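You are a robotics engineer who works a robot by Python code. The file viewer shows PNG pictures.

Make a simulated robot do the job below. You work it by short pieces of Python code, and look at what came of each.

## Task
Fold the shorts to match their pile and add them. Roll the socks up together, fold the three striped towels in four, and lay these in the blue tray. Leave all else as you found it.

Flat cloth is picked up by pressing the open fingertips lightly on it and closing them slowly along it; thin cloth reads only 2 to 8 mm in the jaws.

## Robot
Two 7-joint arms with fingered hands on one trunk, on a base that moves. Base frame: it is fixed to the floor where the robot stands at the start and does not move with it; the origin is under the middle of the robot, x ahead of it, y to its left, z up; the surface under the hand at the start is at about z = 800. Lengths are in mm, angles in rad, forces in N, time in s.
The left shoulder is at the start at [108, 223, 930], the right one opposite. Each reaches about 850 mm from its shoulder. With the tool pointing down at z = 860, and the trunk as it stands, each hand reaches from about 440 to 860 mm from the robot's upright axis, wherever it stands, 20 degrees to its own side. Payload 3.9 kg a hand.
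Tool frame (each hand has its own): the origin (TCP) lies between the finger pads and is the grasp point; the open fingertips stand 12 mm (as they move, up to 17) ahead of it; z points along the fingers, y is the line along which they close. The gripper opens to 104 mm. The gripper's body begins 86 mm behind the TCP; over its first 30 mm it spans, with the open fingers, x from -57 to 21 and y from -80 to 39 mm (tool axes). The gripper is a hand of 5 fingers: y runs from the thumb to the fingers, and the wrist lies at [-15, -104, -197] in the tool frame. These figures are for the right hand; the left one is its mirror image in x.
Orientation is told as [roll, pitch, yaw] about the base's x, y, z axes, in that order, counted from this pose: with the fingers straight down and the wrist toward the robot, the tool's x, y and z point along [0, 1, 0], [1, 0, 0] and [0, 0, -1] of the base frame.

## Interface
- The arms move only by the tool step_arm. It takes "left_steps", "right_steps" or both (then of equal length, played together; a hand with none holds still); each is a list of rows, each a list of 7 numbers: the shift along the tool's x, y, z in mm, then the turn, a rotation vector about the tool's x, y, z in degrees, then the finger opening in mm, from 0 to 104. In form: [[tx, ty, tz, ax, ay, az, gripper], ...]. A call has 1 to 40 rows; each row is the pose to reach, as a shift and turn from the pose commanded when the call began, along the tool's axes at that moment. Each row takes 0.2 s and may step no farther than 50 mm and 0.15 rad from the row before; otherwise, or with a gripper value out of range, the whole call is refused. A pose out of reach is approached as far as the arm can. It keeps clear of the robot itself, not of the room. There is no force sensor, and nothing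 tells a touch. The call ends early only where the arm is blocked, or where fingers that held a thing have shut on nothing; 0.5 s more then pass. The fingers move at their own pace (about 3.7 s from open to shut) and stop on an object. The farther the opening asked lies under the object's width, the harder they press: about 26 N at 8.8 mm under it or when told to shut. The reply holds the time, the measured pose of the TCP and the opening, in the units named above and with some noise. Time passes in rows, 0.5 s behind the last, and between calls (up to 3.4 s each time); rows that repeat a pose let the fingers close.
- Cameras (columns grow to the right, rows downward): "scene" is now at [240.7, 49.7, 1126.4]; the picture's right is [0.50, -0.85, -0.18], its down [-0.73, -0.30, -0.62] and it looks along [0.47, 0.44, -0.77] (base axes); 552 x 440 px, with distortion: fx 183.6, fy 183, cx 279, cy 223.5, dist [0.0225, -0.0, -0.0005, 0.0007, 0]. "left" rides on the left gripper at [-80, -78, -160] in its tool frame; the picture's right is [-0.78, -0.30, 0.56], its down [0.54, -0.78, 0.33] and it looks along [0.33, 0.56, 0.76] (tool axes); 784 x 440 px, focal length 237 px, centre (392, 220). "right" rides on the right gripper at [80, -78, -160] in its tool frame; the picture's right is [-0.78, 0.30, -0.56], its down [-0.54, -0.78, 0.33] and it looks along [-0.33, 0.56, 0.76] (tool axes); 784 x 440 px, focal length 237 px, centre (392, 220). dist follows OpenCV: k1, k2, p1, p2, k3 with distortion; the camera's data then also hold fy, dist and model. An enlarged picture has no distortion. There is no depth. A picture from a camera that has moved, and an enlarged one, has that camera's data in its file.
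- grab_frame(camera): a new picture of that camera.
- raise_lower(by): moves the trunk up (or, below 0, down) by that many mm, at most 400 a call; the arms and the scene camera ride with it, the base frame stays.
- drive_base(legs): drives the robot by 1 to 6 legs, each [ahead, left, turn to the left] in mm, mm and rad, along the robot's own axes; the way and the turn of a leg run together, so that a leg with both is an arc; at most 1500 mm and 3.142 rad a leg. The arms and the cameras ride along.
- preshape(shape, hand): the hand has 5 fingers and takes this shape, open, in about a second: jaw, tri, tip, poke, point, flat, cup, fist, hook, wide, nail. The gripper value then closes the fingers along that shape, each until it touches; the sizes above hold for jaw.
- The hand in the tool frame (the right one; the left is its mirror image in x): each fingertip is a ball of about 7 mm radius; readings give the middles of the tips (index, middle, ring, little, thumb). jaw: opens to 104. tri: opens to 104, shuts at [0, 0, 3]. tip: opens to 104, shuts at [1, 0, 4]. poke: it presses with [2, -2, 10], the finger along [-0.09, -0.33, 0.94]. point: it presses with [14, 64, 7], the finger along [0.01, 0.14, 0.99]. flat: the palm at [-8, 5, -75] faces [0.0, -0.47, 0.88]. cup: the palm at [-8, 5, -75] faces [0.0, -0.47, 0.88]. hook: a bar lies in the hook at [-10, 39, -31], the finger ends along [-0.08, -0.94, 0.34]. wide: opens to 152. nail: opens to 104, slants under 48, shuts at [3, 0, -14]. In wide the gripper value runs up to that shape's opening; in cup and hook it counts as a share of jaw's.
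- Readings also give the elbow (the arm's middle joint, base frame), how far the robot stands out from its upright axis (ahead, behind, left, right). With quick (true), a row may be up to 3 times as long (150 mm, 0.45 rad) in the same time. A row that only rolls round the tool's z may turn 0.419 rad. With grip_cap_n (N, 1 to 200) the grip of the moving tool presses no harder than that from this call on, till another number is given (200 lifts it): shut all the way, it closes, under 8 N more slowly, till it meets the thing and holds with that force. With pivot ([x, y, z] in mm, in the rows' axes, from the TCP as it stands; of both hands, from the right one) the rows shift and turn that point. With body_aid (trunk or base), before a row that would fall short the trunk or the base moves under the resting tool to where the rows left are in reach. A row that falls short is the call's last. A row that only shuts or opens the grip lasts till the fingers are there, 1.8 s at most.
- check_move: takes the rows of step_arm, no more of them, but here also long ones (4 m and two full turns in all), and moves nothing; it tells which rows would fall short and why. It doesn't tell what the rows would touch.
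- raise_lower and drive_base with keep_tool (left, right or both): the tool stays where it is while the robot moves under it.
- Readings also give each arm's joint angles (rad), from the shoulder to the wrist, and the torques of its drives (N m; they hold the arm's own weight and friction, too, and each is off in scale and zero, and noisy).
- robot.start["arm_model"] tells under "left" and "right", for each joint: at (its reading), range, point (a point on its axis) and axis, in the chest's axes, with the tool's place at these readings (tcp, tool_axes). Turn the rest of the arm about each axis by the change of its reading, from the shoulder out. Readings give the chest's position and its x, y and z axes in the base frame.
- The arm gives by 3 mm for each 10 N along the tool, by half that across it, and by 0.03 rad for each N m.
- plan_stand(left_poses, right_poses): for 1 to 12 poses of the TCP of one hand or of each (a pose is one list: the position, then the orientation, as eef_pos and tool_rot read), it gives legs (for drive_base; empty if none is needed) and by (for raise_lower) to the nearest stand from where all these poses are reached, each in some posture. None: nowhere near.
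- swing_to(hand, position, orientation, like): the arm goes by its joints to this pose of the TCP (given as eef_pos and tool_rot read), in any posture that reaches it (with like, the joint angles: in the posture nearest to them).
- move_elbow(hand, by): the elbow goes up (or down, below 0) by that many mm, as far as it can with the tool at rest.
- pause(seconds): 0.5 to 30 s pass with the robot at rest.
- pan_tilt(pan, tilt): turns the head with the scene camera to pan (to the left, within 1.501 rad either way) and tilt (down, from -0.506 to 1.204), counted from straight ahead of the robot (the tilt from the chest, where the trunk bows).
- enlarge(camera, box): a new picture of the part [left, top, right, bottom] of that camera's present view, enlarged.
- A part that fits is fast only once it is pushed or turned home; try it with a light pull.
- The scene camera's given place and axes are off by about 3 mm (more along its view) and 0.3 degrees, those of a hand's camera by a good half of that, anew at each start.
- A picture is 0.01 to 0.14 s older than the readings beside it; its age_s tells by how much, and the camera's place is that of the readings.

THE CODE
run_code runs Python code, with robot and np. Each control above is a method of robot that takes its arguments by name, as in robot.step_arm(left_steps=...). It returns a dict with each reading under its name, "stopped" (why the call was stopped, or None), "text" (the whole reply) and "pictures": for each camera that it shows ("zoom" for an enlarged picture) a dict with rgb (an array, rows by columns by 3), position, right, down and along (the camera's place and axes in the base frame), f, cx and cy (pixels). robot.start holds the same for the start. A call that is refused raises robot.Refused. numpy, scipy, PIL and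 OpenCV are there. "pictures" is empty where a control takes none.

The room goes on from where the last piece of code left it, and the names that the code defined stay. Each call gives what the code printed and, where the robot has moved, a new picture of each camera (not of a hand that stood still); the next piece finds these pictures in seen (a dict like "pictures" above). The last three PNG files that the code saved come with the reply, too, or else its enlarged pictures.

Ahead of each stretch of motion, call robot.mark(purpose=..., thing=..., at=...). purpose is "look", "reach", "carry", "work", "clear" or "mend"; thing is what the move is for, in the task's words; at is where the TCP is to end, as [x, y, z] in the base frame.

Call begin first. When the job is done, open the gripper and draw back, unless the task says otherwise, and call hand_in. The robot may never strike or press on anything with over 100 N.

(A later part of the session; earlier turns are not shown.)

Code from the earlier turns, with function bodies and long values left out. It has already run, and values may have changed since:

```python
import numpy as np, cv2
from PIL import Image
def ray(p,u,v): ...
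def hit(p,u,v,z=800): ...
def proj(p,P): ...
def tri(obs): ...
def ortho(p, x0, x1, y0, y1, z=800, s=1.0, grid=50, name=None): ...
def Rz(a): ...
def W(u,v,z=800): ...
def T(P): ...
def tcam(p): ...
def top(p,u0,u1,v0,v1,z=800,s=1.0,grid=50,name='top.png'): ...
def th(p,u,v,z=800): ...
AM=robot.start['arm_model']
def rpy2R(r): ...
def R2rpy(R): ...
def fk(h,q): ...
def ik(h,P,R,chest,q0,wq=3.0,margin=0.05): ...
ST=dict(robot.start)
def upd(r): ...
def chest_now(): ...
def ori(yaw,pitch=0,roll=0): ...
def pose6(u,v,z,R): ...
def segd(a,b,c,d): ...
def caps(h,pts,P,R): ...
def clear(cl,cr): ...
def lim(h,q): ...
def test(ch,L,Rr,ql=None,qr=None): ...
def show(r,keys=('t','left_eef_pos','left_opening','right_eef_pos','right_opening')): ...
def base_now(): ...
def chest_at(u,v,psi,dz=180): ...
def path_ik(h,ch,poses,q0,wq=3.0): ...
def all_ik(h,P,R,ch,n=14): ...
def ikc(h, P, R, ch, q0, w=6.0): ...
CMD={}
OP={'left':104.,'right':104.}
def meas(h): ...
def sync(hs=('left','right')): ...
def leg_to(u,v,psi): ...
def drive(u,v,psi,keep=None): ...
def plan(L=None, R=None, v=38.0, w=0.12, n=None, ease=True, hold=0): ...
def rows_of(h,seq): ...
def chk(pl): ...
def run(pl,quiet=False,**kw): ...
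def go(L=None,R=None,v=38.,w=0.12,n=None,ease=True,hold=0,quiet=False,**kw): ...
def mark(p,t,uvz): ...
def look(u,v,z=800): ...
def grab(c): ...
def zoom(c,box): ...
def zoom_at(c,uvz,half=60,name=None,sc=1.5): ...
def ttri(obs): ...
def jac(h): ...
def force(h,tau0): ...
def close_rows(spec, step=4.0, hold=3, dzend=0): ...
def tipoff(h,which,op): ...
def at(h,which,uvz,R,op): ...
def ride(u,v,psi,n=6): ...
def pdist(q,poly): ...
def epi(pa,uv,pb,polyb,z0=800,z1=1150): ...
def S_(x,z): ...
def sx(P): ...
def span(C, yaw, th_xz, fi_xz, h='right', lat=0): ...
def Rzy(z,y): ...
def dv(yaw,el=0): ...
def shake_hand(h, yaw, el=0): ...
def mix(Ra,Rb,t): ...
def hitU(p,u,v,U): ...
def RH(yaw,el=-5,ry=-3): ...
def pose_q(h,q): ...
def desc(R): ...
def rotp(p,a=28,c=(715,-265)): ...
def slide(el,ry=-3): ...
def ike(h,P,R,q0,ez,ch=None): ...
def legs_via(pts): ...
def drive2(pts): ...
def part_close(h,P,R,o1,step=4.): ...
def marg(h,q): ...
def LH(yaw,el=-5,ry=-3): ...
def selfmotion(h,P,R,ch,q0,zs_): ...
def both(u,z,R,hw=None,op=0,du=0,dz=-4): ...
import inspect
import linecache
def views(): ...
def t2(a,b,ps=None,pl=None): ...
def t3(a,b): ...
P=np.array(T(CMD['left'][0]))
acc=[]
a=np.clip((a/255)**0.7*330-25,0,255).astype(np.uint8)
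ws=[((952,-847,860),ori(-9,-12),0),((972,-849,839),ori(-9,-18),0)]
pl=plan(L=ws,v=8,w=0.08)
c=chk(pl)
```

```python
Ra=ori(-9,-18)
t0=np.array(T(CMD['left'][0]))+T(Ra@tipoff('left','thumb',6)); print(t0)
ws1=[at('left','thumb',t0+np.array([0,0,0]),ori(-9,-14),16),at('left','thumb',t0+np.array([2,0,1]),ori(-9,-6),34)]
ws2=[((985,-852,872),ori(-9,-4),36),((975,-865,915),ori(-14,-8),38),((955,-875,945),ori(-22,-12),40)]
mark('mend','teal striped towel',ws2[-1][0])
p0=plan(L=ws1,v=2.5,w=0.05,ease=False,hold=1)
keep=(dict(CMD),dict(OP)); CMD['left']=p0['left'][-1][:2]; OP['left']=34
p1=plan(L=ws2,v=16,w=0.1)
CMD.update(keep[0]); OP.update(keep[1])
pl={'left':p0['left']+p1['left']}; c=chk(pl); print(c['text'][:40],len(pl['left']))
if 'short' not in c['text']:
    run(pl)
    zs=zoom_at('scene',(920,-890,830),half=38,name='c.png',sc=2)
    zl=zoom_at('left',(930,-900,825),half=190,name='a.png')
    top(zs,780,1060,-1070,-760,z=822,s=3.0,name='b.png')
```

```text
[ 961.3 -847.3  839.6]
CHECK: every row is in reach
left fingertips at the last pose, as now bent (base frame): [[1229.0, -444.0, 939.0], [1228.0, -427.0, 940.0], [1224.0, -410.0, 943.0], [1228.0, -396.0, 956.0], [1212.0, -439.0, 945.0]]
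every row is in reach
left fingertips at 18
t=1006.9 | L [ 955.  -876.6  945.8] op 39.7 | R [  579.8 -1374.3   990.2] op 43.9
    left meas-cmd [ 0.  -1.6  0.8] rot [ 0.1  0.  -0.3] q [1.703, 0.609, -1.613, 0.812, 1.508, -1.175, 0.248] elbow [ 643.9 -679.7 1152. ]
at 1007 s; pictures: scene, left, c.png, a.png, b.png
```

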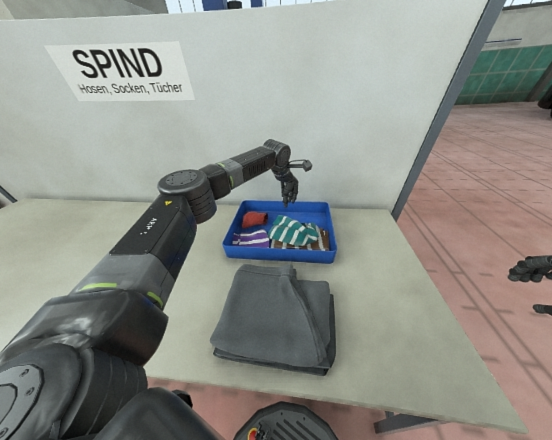

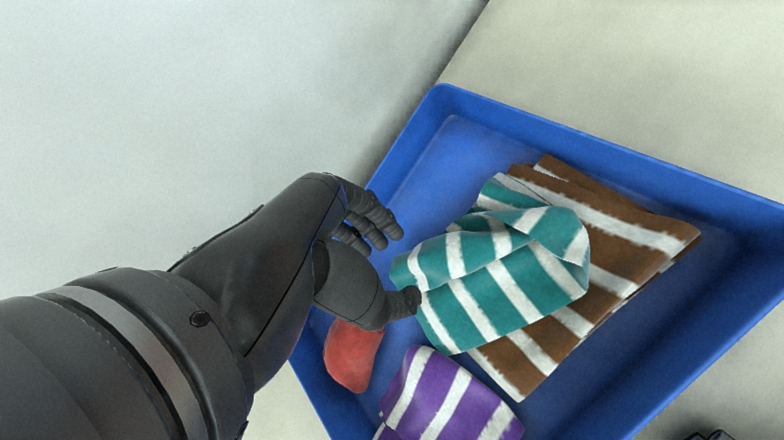

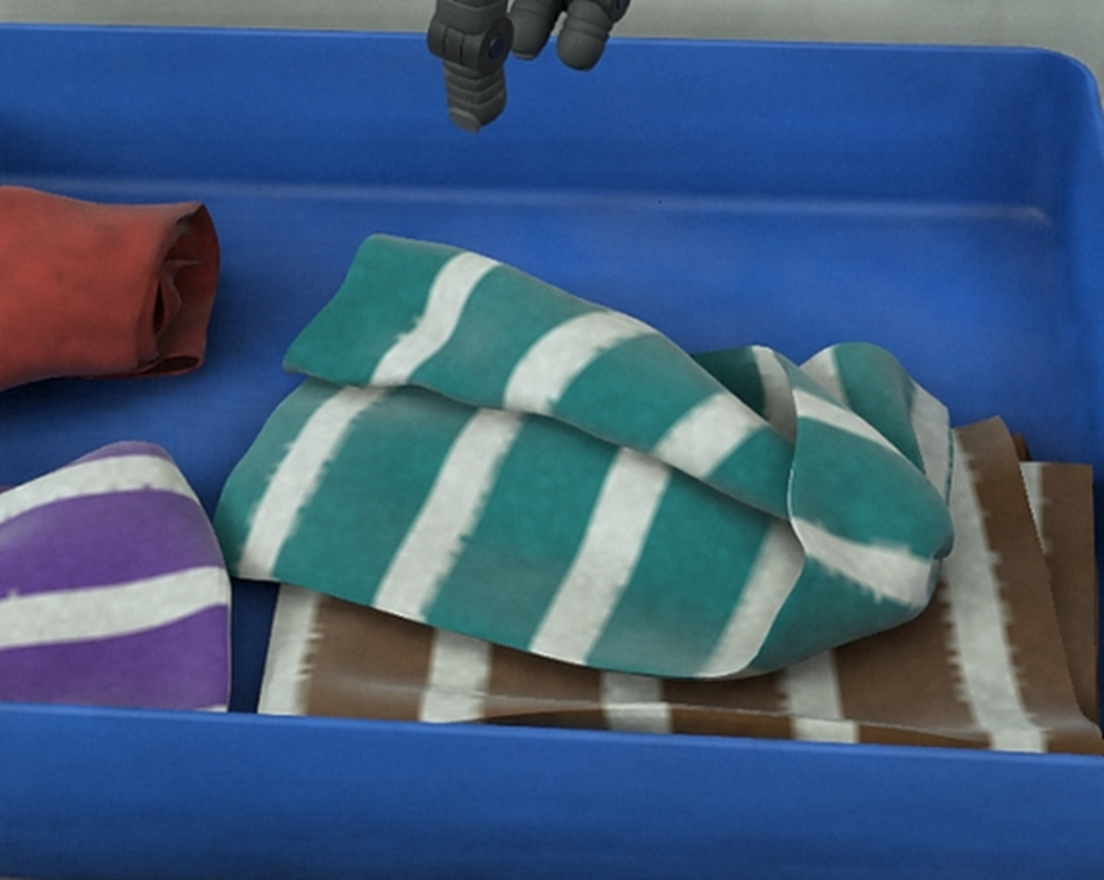

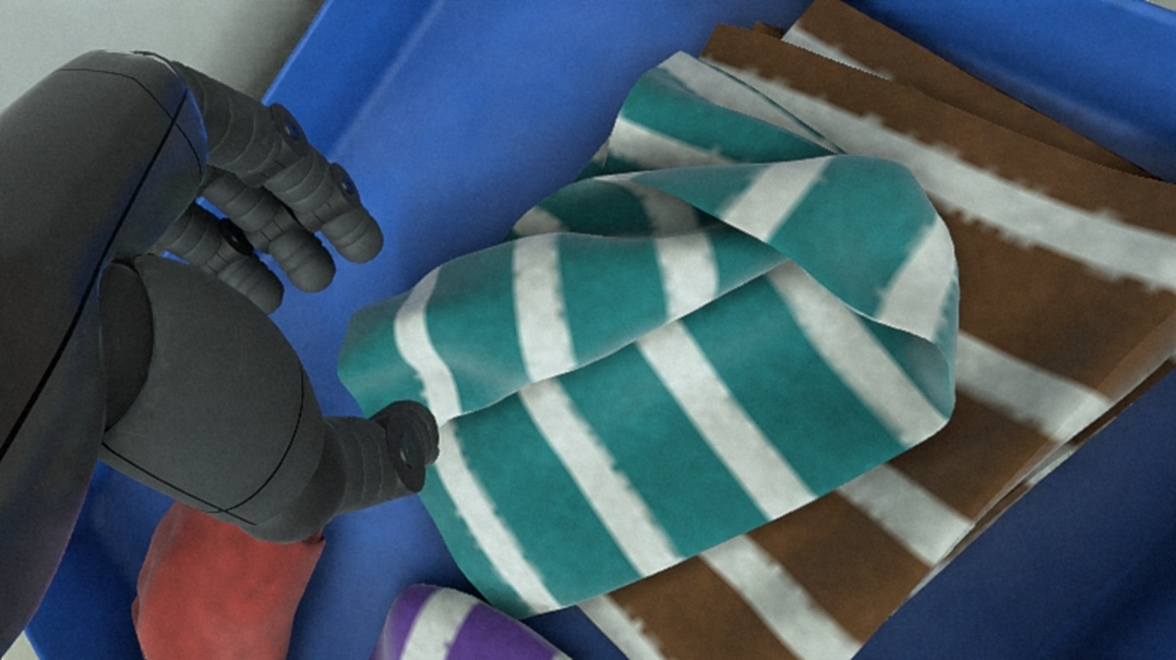

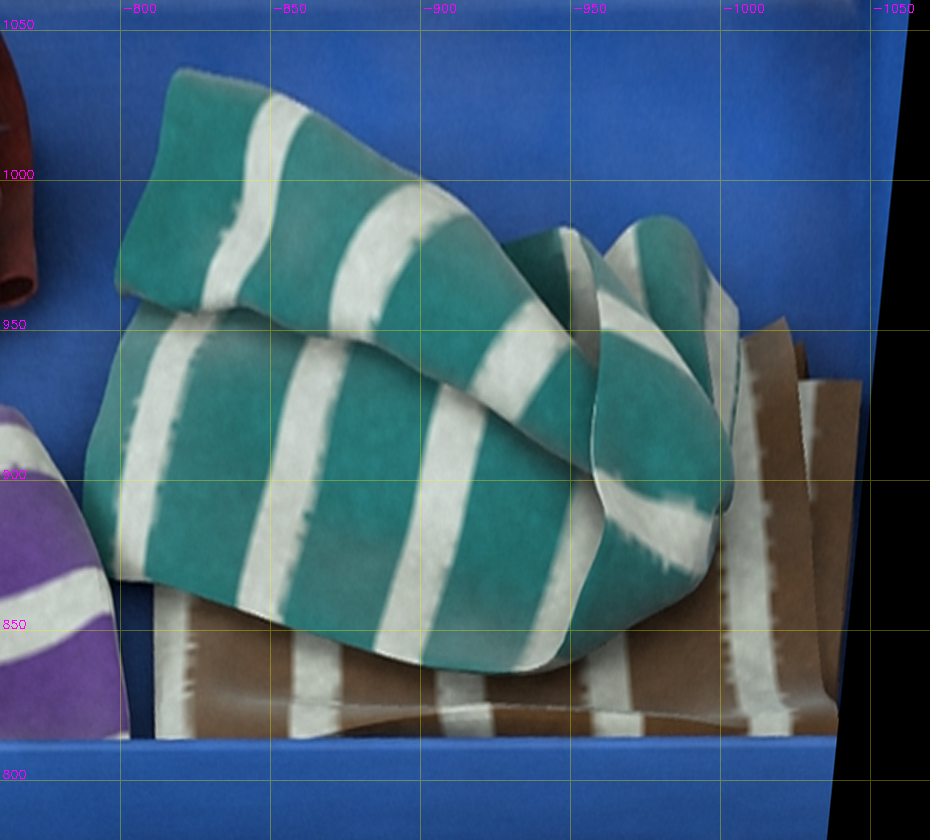

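```python
zs=zoom_at('scene',(945,-950,840),half=20,name='c.png',sc=2)
zl=zoom_at('left',(950,-945,840),half=75,name='a.png')
```

```text
at 1007 s; pictures: c.png, a.png
```

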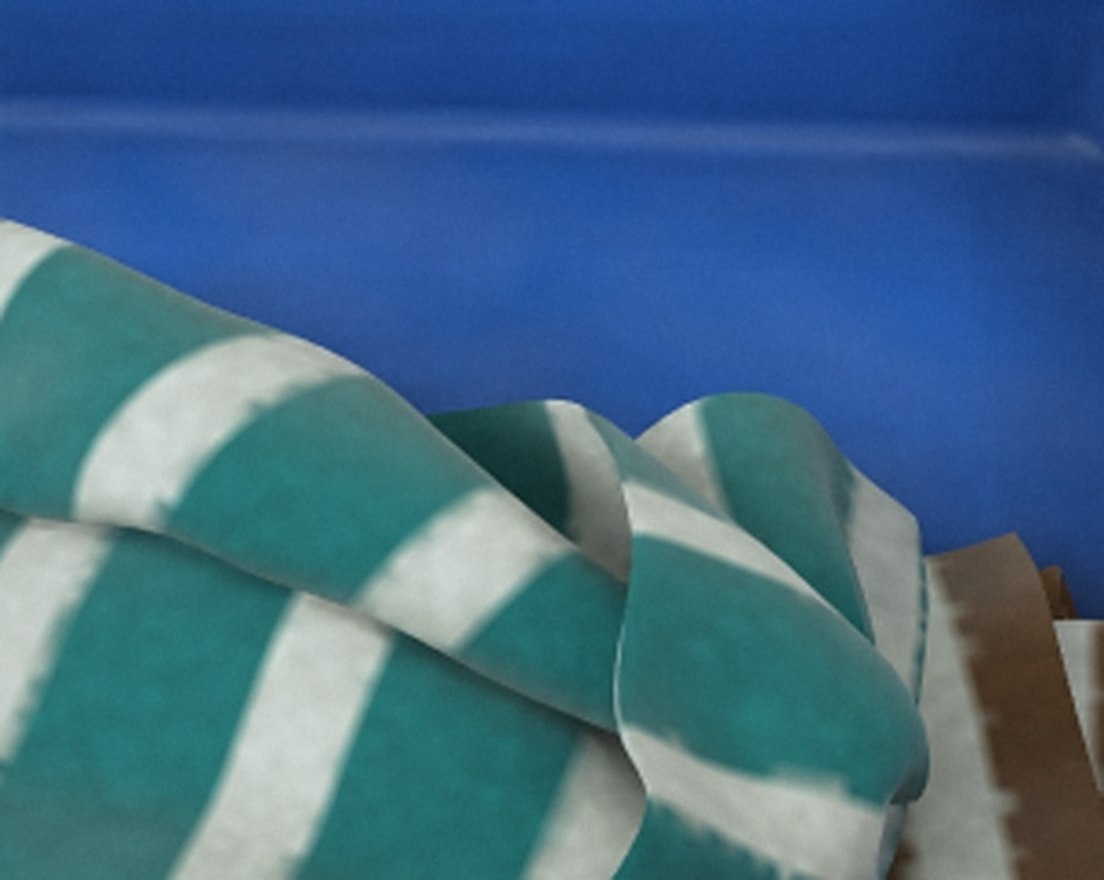

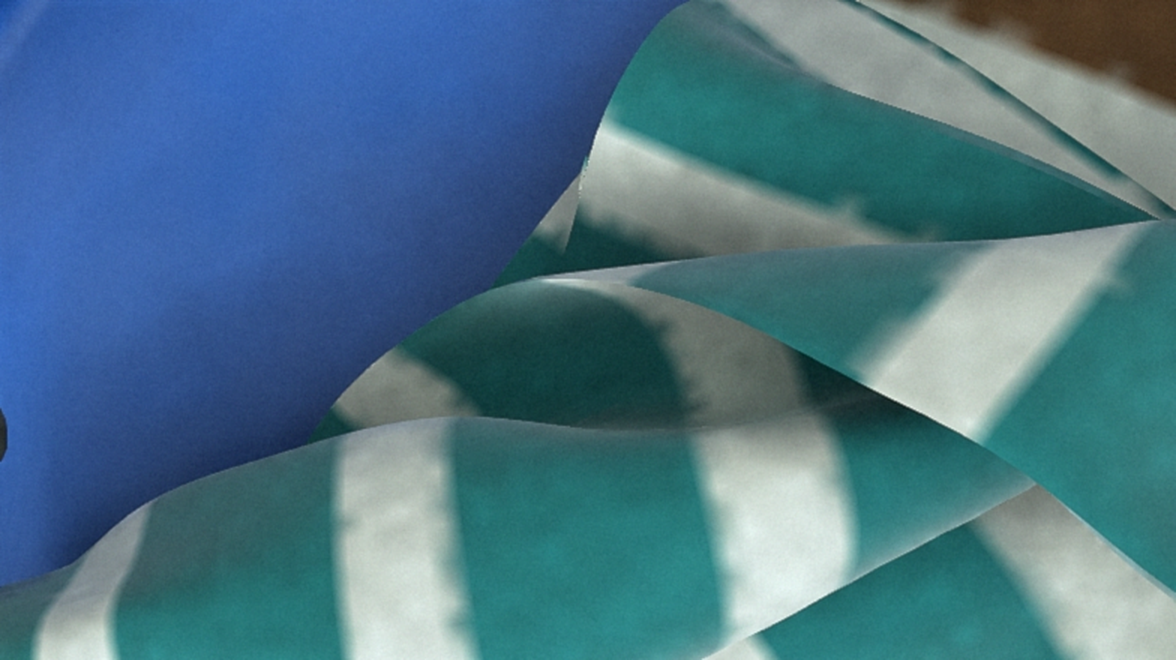

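```python
E={}
for k,(a,b) in {'st3 l':((545,400),(535,281)),'st3 r':((585,408),(633,287)),'st4 l':((623,483),(857,380)),'st4 r':((632,533),(980,443)),'far st4 r':((698,400),(601,122))}.items(): E[k]=t3(a,b); print(k,*E[k])
for z in (815,825,835,845):
    a=th(zl,398/1.5,347/1.5,z); b=th(zl,330/1.5,405/1.5,z); print(z,a,b,np.linalg.norm(a-E['st3 l'][0]).round(1))
for z in (835,845,855): print(z,'roll top st2',th(zl,450/1.5,417/1.5,z),th(zs,365/2,378/2*443/440,z),'st3',th(zl,690/1.5,435/1.5,z),th(zs,492/2,490/2*443/440,z))
```

```text
st3 l [ 961.2 -946.6  839.8] [0.6 0.6]
st3 r [ 947.1 -952.6  849.8] [0.9 0.9]
st4 l [ 915.8 -957.3  860.6] [0.7 0.7]
st4 r [ 900.3 -958.4  863.7] [0.8 0.8]
far st4 r [ 969.1 -971.6  834.7] [0.6 0.6]
815 [ 979.4 -927.1  815. ] [ 982.7 -912.7  815. ] 36.4
825 [ 976.3 -927.4  825. ] [ 979.5 -913.5  825. ] 28.6
835 [ 973.2 -927.6  835. ] [ 976.3 -914.2  835. ] 23.0
845 [ 970.1 -927.9  845. ] [ 973.2 -914.9  845. ] 21.4
835 roll top st2 [ 960.2 -923.6  835. ] [ 971.1 -916.9  835. ] st3 [ 931.5 -941.5  835. ] [ 943.5 -937.8  835. ]
845 roll top st2 [ 957.6 -924.   845. ] [ 958.6 -916.9  845. ] st3 [ 929.8 -941.3  845. ] [ 931.5 -937.5  845. ]
855 roll top st2 [ 955.  -924.4  855. ] [ 946.1 -917.   855. ] st3 [ 928.2 -941.   855. ] [ 919.5 -937.1  855. ]
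at 1007 s; pictures: none, as the robot has not moved
```

```python
Rh=ori(-68,18)
ws=[at('left','thumb',(931,-929,885),Rh,32),at('left','thumb',(933,-937,840),Rh,32)]
mark('mend','teal striped towel',ws[-1][0])
p0=plan(L=ws,v=14,w=0.11)
keep=(dict(CMD),dict(OP)); CMD['left']=p0['left'][-1][:2]; OP['left']=32
ws2=[at('left','thumb',(939,-951,840),Rh,14),at('left','thumb',(941,-955,840),Rh,0)]
p1=plan(L=ws2,n=7,ease=False,hold=3)
CMD.update(keep[0]); OP.update(keep[1])
pl={'left':p0['left']+p1['left']}; c=chk(pl); print(c['text'][:40],len(pl['left']))
if 'short' not in c['text']:
    run(pl)
    zs=zoom_at('scene',(930,-940,845),half=30,name='c.png',sc=2)
    zl=zoom_at('left',(930,-950,840),half=140,name='a.png')
    print(ST['left_fingertips'])
```

```text
CHECK: every row is in reach
left fingertips at the last pose, as now bent (base frame): [[1257.0, -545.0, 850.0], [1269.0, -533.0, 850.0], [1281.0, -520.0, 854.0], [1290.0, -508.0, 866.0], [1224.0, -503.0, 834.0]]
every row is in reach
left fingertips at 25
t=1013.5 | L [ 943.2 -961.9  845.5] op 2.9 | R [  579.8 -1374.4   990.2] op 43.9
    left meas-cmd [-0.1 -1.1  0.5] rot [-0.   0.3  0.2] q [1.265, 0.618, -1.19, 0.785, 2.021, -0.778, -1.012] elbow [ 628.9 -669.  1041. ]
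[[-4.5, 8.9, 4.2], [11.4, 6.9, 2.3], [27.9, 4.4, 1.0], [43.4, 6.7, -12.1], [0.1, -4.1, 1.7]]
at 1014 s; pictures: scene, left, c.png, a.png
```

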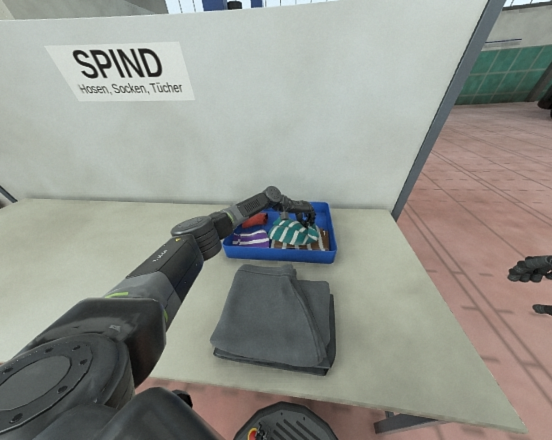

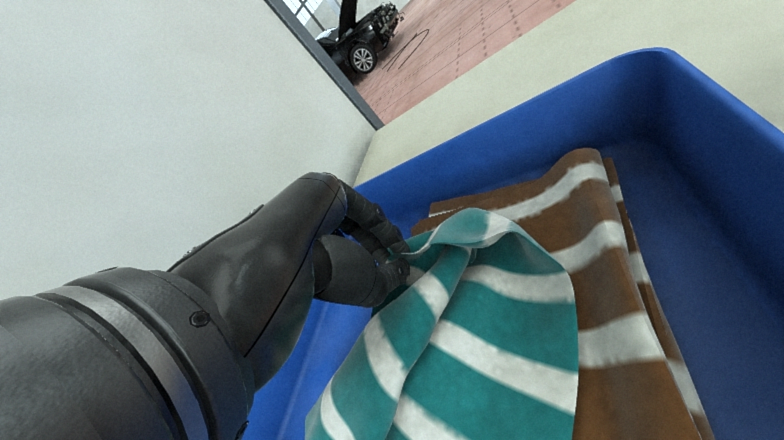

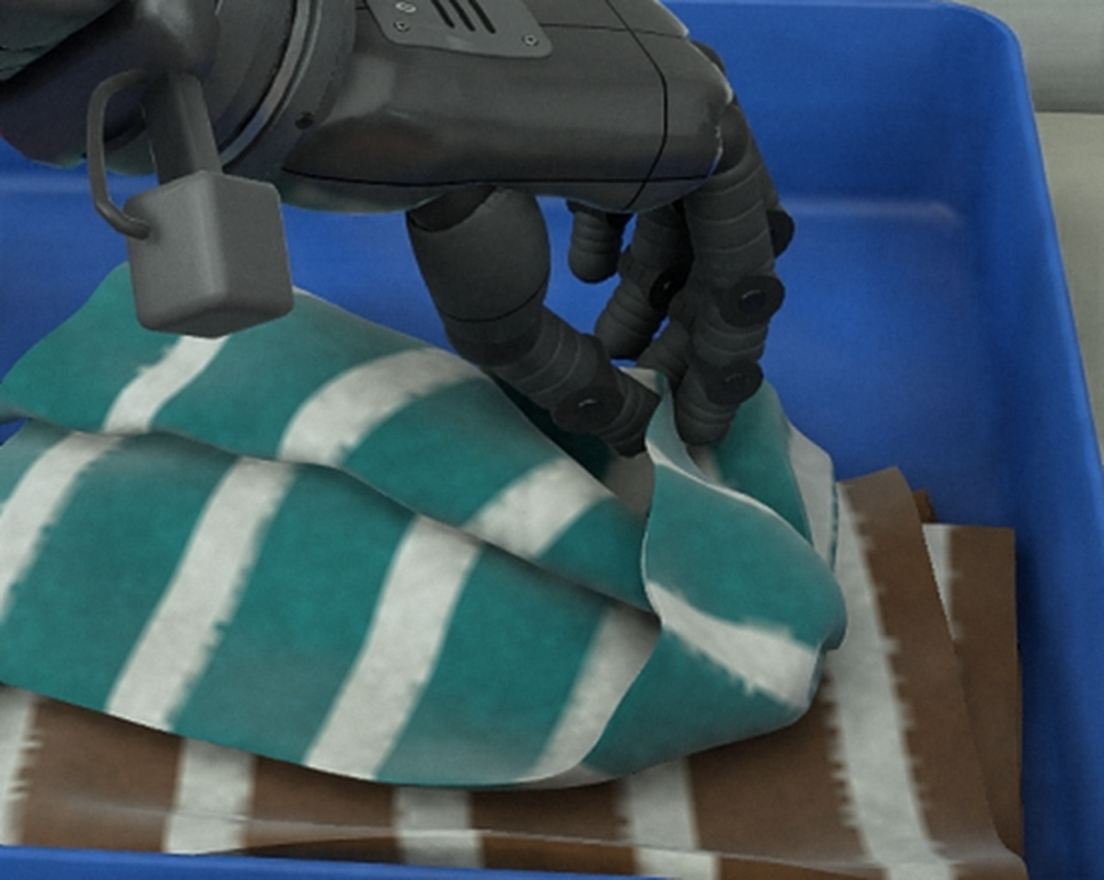

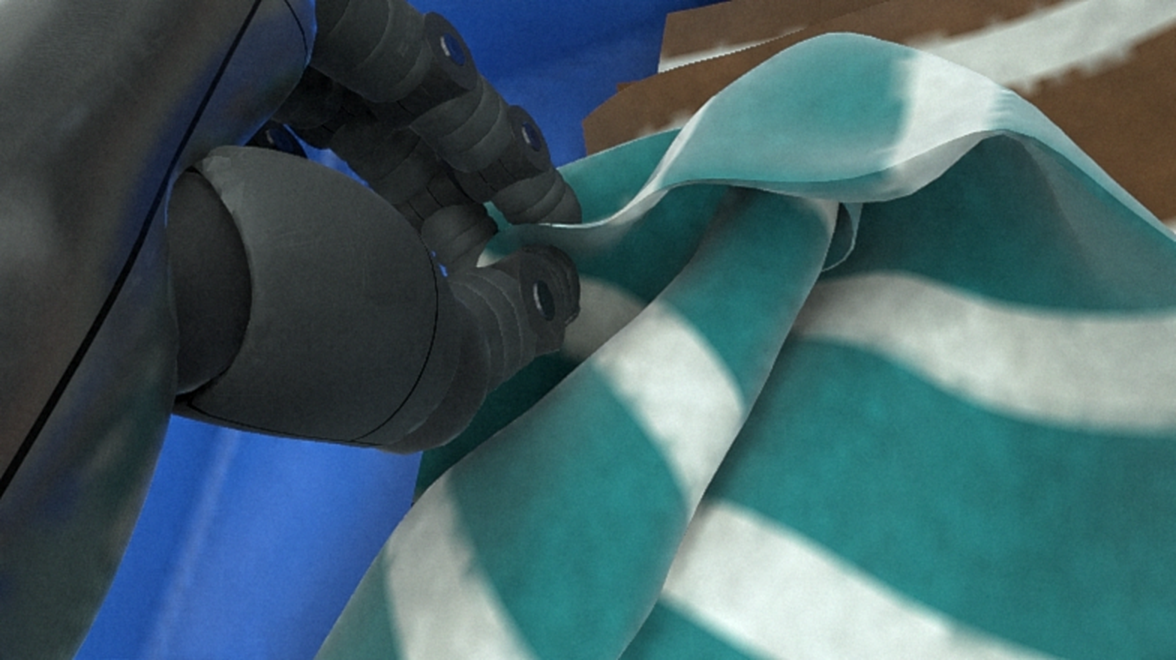

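```python
ws=[((952,-975,890),ori(-58,8),0),((935,-985,935),ori(-40,2),0)]
mark('mend','teal striped towel',ws[-1][0])
pl=plan(L=ws,v=11,w=0.08); c=chk(pl); print(c['text'][:40],len(pl['left']))
if 'short' not in c['text']:
    run(pl)
    zs=zoom_at('scene',(930,-900,860),half=42,name='c.png',sc=2)
    zl=zoom_at('left',(940,-900,840),half=220,name='a.png')
    print(ST['left_fingertips'])
```

```text
CHECK: every row is in reach
left fingertips at the last pose, as now bent (base frame): [[1251.0, -554.0, 932.0], [1254.0, -538.0, 933.0], [1256.0, -521.0, 936.0], [1262.0, -507.0, 948.0], [1240.0, -546.0, 933.0]]
every row is in reach
left fingertips at 12
t=1016.2 | L [ 935.  -986.7  935.5] op 3.1 | R [  579.5 -1374.7   990.1] op 43.9
    left meas-cmd [-0.  -1.7  0.5] rot [-0.  -0.1  0. ] q [1.66, 0.59, -1.634, 1.035, 1.48, -0.859, 0.211] elbow [ 645.3 -686.7 1141. ]
[[-4.5, 8.9, 4.2], [11.4, 6.9, 2.3], [28.2, 3.1, -0.4], [44.0, 5.2, -12.1], [0.7, -3.7, 1.0]]
at 1017 s; pictures: scene, left, c.png, a.png
```

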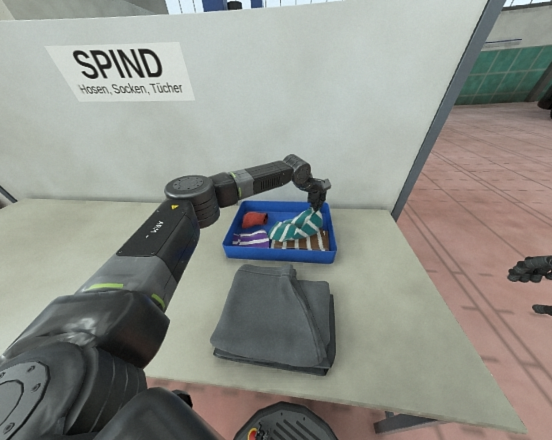

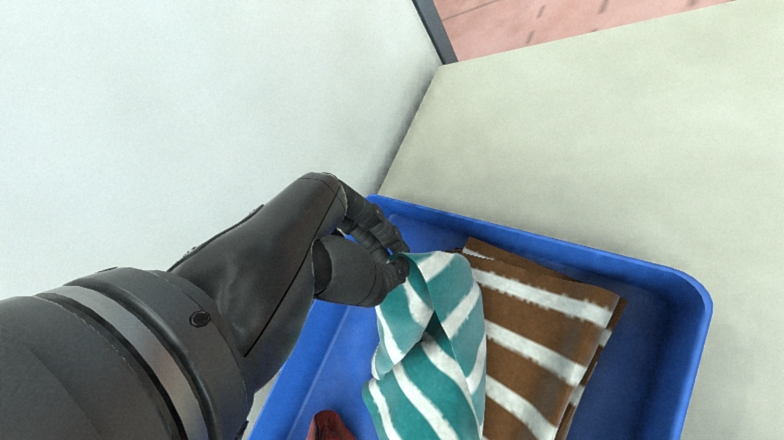

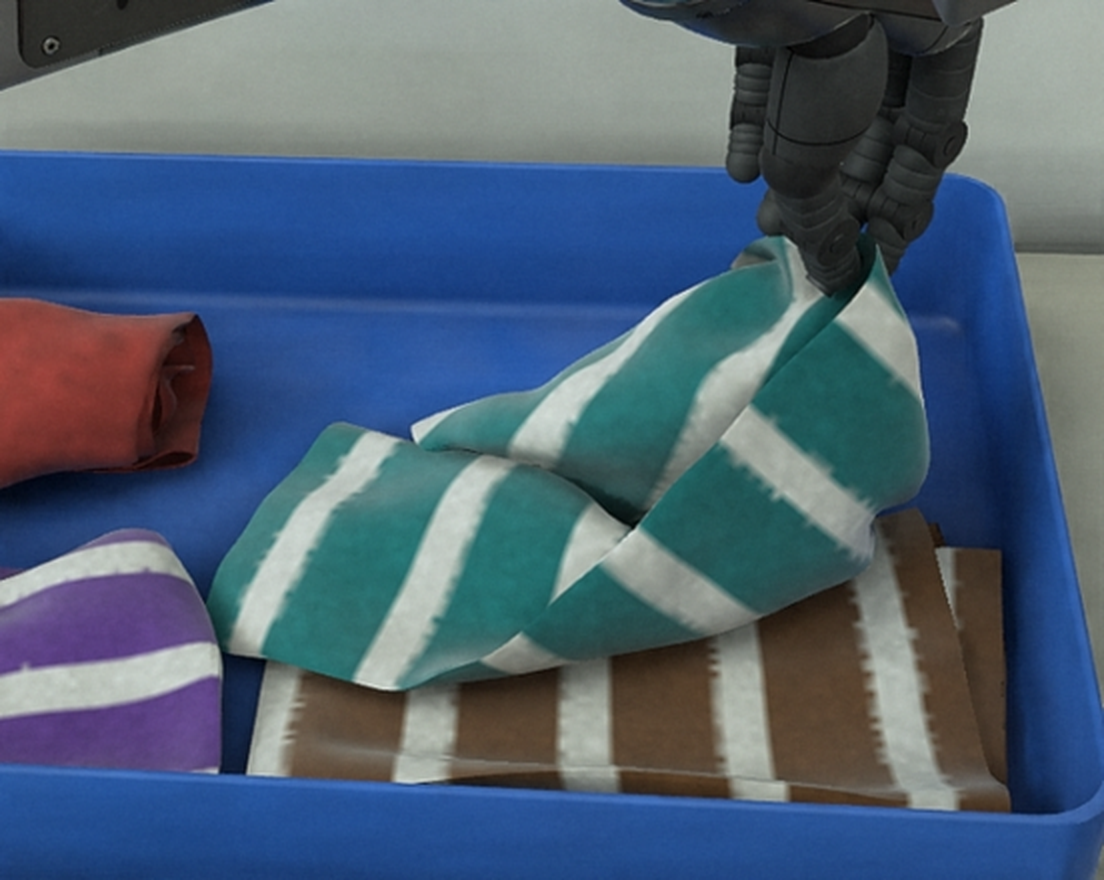

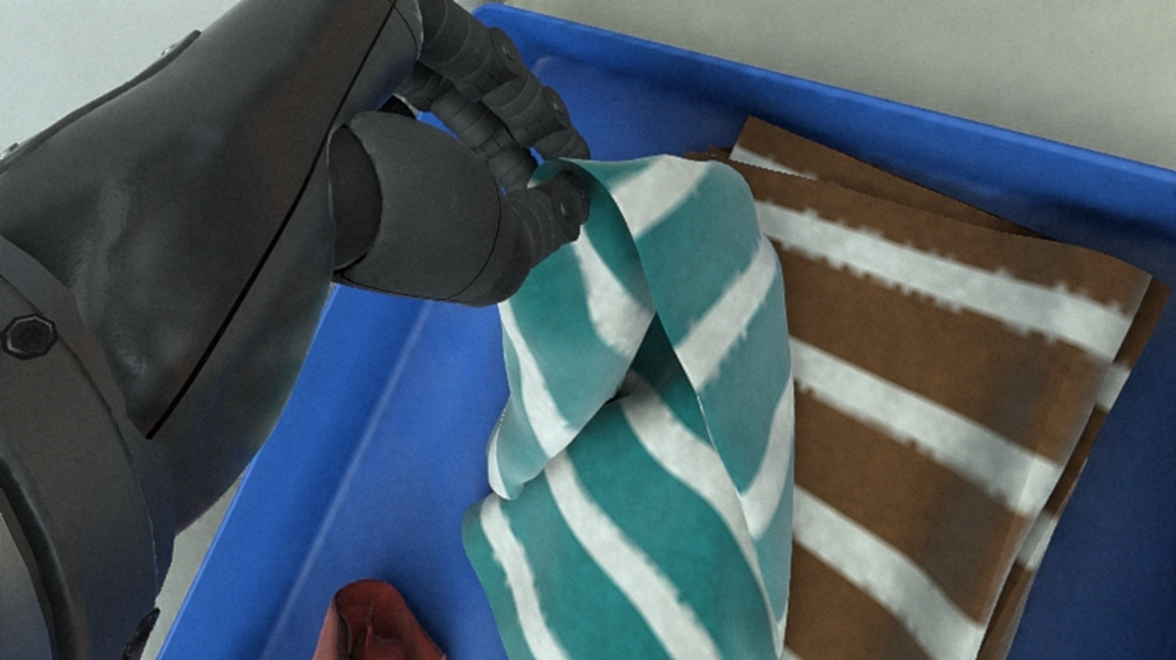

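```python
ws=[((915,-940,1030),ori(-32,8),0),((870,-860,1160),ori(-25,22),0),((800,-780,1270),ori(-20,38),0)]
mark('mend','teal striped towel',ws[-1][0])
pl=plan(L=ws,v=16,w=0.08); c=chk(pl); print(c['text'][:40],len(pl['left']))
if 'short' not in c['text']:
    run(pl)
    look(800,-790,1050); sync()
    zs=zoom_at('scene',(800,-780,1100),half=95,name='c.png',sc=2)
    zl=zoom_at('left',(800,-780,1100),half=240,name='a.png')
    zt=zoom_at('scene',(900,-860,820),half=70,name='b.png',sc=1.6)
    print(ST['left_fingertips'])
```

```text
CHECK: every row is in reach
left fingertips at the last pose, as now bent (base frame): [[1050.0, -415.0, 1273.0], [1047.0, -399.0, 1272.0], [1041.0, -382.0, 1272.0], [1035.0, -368.0, 1283.0], [1038.0, -410.0, 1267.0]]
every row is in reach
left fingertips at 32
t=1023.4 | L [ 799.6 -780.8 1271. ] op 3.1 | R [  579.4 -1373.6   990.6] op 43.9
    left meas-cmd [-0.4 -0.8  1. ] rot [-0.2  0.1 -0.1] q [2.234, 1.34, -1.424, 2.009, 1.122, -1.19, 0.78] elbow [ 515.6 -466.3 1191. ]
[[-4.5, 8.9, 4.2], [11.4, 6.9, 2.3], [28.2, 3.1, -0.4], [44.0, 5.2, -12.1], [0.7, -3.7, 1.0]]
at 1025 s; pictures: scene, left, c.png, a.png, b.png
```

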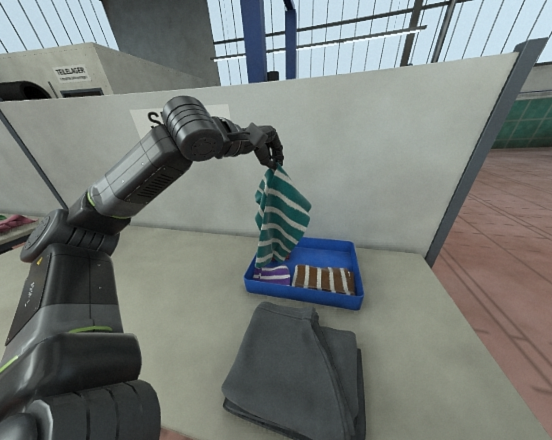

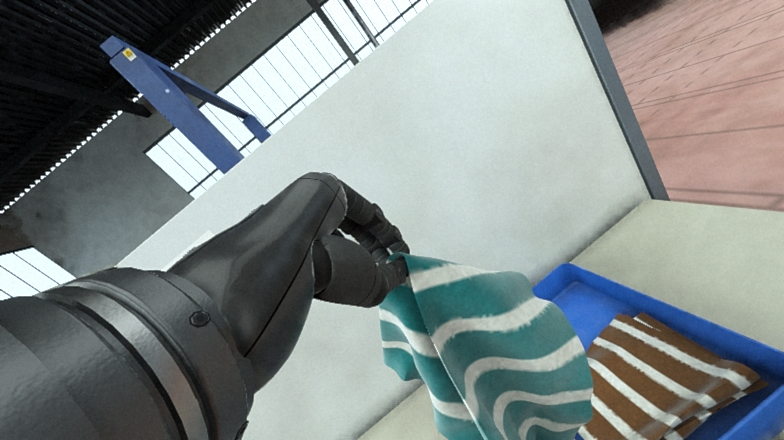

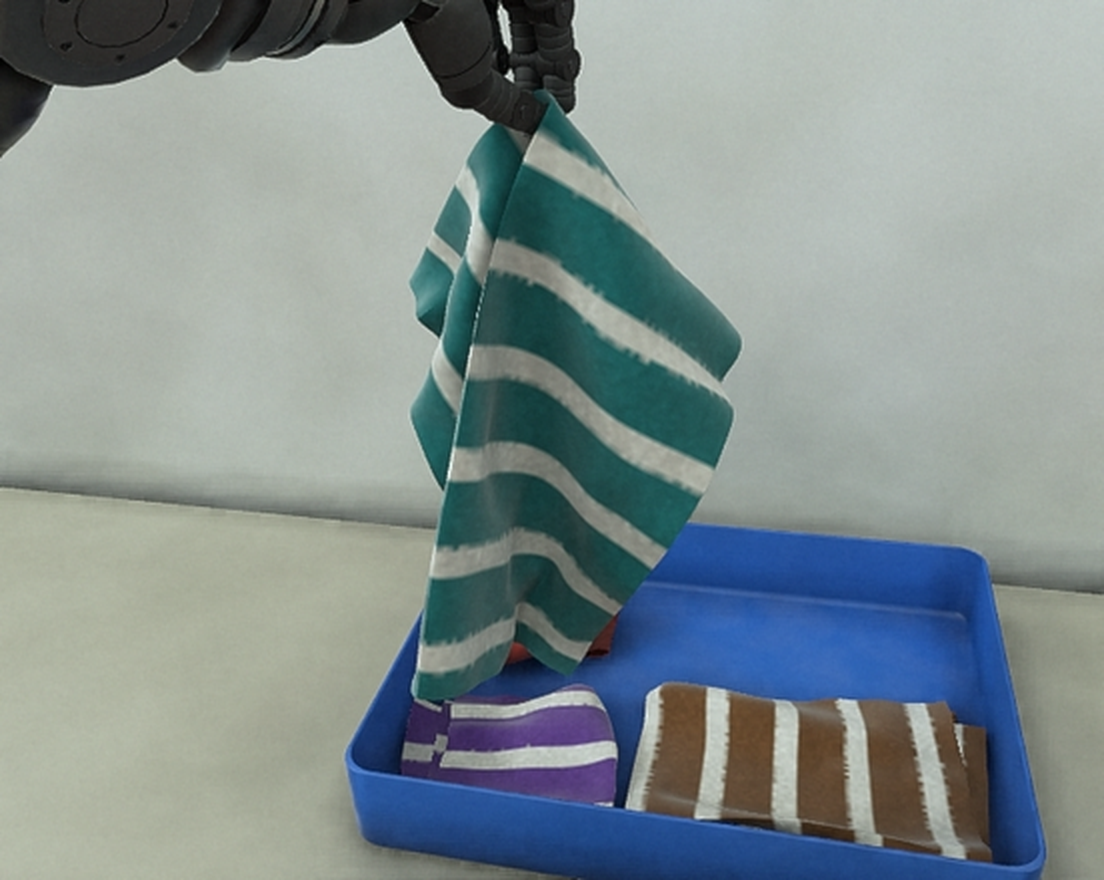

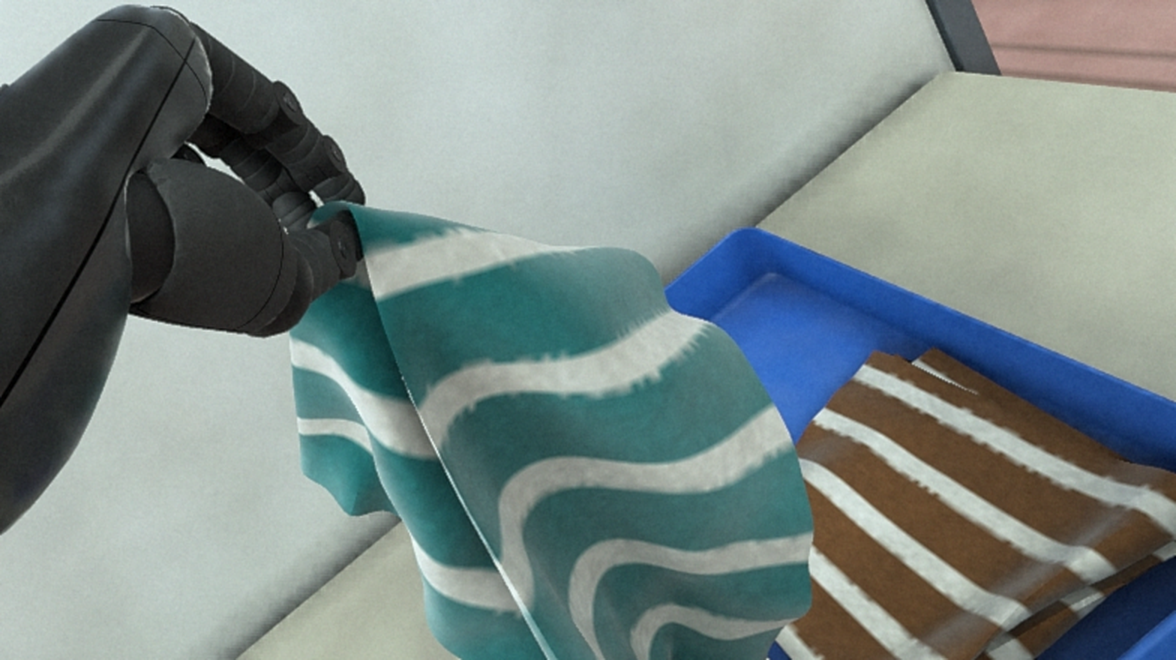

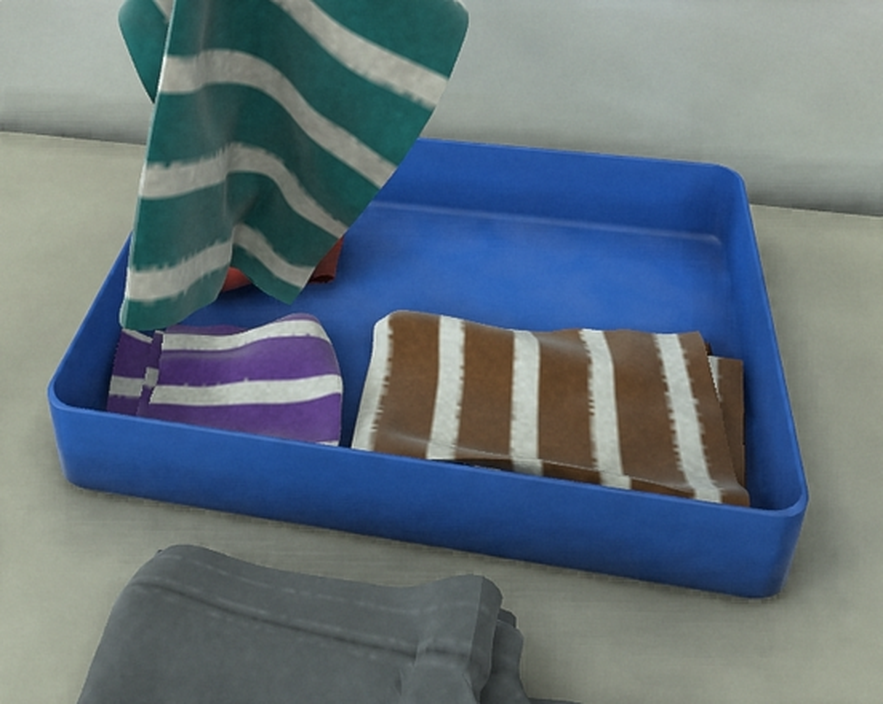

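```python
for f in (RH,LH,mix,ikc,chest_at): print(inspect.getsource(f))
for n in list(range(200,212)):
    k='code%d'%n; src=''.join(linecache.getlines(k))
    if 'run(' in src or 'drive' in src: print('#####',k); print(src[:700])
print(np.array(AM['right']['range']).T)
```

```text
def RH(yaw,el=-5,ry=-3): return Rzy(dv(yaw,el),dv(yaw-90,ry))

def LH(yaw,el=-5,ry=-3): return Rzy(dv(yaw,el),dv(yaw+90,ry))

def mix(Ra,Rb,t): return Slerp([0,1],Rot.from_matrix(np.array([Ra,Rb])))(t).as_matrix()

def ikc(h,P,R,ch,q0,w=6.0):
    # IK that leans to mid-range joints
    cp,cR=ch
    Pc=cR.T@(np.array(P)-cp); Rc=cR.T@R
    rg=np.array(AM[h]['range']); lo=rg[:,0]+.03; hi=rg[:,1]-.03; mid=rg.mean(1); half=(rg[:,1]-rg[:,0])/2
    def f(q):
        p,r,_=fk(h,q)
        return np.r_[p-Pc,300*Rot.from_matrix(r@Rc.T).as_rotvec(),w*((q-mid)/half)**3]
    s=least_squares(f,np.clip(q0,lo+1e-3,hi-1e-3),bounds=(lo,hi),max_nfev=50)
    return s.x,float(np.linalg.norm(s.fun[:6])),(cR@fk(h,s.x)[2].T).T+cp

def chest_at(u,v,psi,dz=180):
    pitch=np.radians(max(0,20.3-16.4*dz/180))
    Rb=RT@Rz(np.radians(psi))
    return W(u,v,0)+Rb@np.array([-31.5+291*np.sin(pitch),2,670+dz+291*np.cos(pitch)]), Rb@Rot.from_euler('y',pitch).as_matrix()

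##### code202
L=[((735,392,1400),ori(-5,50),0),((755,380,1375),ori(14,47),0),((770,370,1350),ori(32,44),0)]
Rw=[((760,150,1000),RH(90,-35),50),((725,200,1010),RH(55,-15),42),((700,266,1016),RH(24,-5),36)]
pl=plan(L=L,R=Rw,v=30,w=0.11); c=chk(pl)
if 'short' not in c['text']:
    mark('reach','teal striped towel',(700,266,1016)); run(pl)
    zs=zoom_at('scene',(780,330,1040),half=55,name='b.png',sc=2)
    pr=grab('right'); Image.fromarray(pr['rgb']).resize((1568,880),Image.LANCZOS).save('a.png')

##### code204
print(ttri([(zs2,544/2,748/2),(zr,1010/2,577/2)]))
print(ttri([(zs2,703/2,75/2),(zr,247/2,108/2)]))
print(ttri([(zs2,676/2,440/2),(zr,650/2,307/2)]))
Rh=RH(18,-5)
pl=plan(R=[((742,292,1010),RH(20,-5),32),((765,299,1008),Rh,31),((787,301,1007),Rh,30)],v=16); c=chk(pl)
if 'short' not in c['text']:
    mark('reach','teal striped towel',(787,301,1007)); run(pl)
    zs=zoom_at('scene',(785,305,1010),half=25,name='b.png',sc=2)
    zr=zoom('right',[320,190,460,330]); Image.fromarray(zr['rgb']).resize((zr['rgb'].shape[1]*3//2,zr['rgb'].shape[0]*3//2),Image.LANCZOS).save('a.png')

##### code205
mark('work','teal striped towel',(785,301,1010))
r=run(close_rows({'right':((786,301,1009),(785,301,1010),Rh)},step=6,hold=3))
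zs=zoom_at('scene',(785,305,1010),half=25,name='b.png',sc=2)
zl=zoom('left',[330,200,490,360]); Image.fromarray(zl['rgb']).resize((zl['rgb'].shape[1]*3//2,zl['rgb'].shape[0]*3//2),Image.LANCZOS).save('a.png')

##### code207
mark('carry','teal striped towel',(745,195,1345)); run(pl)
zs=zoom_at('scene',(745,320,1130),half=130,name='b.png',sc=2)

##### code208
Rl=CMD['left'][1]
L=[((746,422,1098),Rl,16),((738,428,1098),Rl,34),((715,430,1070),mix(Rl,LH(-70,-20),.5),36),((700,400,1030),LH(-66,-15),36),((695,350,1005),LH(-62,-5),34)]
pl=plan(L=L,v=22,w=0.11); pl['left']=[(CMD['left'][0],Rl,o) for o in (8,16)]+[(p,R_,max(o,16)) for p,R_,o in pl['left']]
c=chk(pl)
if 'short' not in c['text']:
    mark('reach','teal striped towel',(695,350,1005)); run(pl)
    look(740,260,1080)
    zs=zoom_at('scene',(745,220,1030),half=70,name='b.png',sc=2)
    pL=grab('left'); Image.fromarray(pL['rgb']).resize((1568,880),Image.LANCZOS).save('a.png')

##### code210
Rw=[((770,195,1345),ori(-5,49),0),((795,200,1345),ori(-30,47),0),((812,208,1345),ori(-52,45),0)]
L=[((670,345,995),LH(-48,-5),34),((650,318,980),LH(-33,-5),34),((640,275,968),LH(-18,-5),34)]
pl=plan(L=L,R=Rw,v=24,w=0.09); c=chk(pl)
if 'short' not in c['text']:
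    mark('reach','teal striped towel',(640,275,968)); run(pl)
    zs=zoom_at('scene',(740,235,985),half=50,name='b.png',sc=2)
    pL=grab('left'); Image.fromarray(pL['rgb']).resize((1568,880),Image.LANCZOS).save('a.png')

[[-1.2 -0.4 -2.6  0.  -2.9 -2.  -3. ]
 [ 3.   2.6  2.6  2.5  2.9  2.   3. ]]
at 1025 s; pictures: none, as the robot has not moved
```

```python
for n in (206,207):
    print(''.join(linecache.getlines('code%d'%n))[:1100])
zs=zoom_at('scene',(790,-780,990),half=40,name='c.png',sc=2)
zl=zoom('left',[400,330,620,440]); Image.fromarray(zl['rgb']).resize((zl['rgb'].shape[1]*3//2,zl['rgb'].shape[0]*3//2),Image.LANCZOS).save('a.png')
print(base_now(), T(zs['position']))
```

```text
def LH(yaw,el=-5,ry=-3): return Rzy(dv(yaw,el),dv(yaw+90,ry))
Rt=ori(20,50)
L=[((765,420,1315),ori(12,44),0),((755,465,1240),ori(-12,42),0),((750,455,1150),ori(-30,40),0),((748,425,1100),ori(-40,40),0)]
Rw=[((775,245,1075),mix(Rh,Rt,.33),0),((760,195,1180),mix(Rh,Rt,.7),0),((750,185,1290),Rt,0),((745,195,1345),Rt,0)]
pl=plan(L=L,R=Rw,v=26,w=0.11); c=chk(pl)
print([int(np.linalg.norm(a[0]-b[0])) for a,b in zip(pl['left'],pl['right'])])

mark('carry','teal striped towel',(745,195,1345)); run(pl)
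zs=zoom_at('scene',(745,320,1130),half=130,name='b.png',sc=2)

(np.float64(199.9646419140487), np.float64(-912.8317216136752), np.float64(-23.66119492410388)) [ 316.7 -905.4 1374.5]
at 1025 s; pictures: c.png, a.png
```

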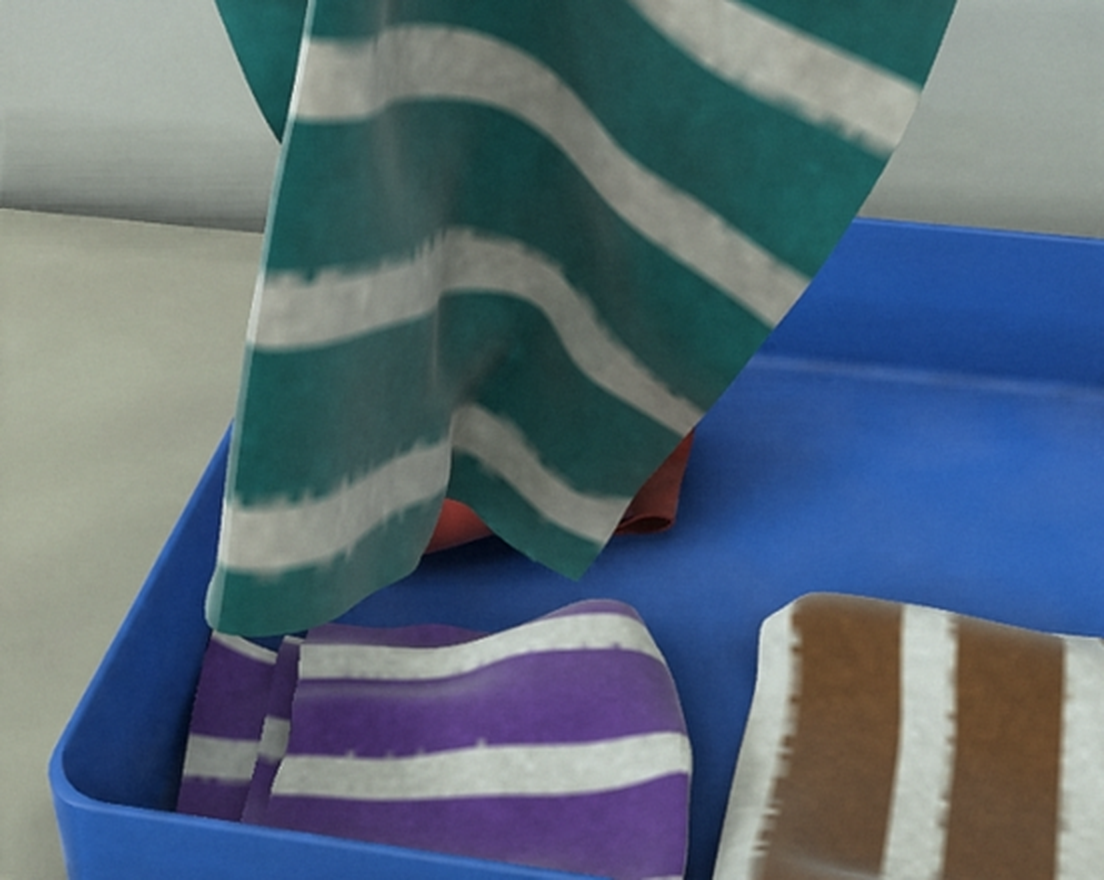

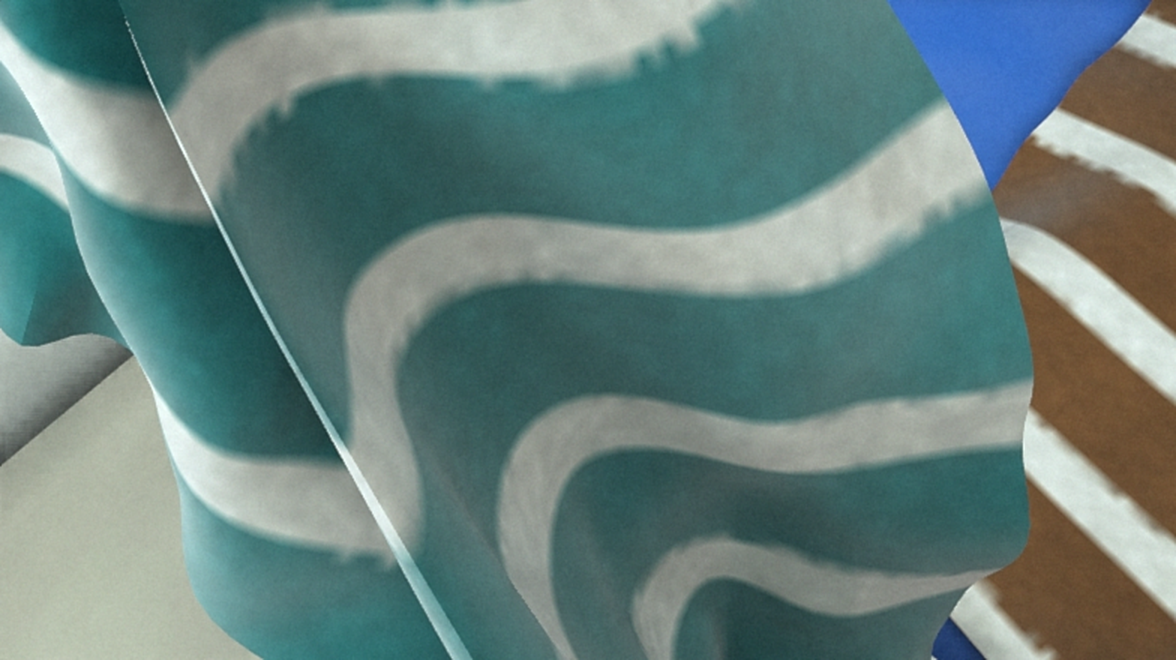

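```python
R0r=CMD['right'][1]; Rh=RH(20,0)
L=[((785,-800,1300),ori(-20,42),0),((770,-825,1325),ori(-20,45),0),((755,-845,1345),ori(-20,48),0)]
Rw=[((590,-1260,1020),mix(R0r,Rh,.35),42),((605,-1110,1035),mix(R0r,Rh,.72),40),((625,-965,1030),Rh,40)]
pl=plan(L=L,R=Rw,v=28,w=0.11); c=chk(pl); print(c['text'][:200],len(pl['left']))
ch=chest_now(); q=np.array(ST['right_joint angles'])
for P,R_,o in Rw+[((740,-880,1030),Rh,0)]:
    q,e,pts=ikc('right',W(*P),R_,ch,q); print(round(e,1),marg('right',q),np.round(T(pts[3])),np.round(q,2))
```

```text
CHECK: every row is in reach
left fingertips at the last pose, as now bent (base frame): [[1033.0, -491.0, 1348.0], [1030.0, -476.0, 1348.0], [1024.0, -459.0, 1347.0], [1016.0, -444.0, 1356.0], [1022.0, -487.0, 1341.0]]
right fingertips at the last pose, as now bent (base frame): [[973.0, -668.0, 1035.0], [973.0, -667.0, 1018.0], [969.0, -669.0, 1001.0], [962.0, -679.0, 986.0], [932.0, -625.0, 1032.0]]
every row is in reach
left fingertips at the last pose, as now bent (base frame): [[1033.0, -491.0, 1348.0], [1030.0, -476.0, 1348.0], [1024.0, -459.0, 1347.0], [1016.0, -444.0, 1356.0], [1022.0, -487 21
0.1 (0.26, 4) [  153. -1449.  1045.] [ 1.   1.1 -0.8  2.2  0.7 -0.9  1.3]
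0.2 (0.07, 4) [  230. -1248.   842.] [ 0.4  0.2 -0.7  2.4 -0.2 -1.3  1.7]
0.1 (0.25, 2) [  249. -1110.   828.] [ 0.3 -0.1 -1.1  2.1 -1.  -1.3  2.4]
0.3 (0.03, 2) [  367. -1085.   906.] [ 0.7 -0.4 -1.2  1.5 -0.9 -1.4  2.7]
at 1025 s; pictures: scene
```

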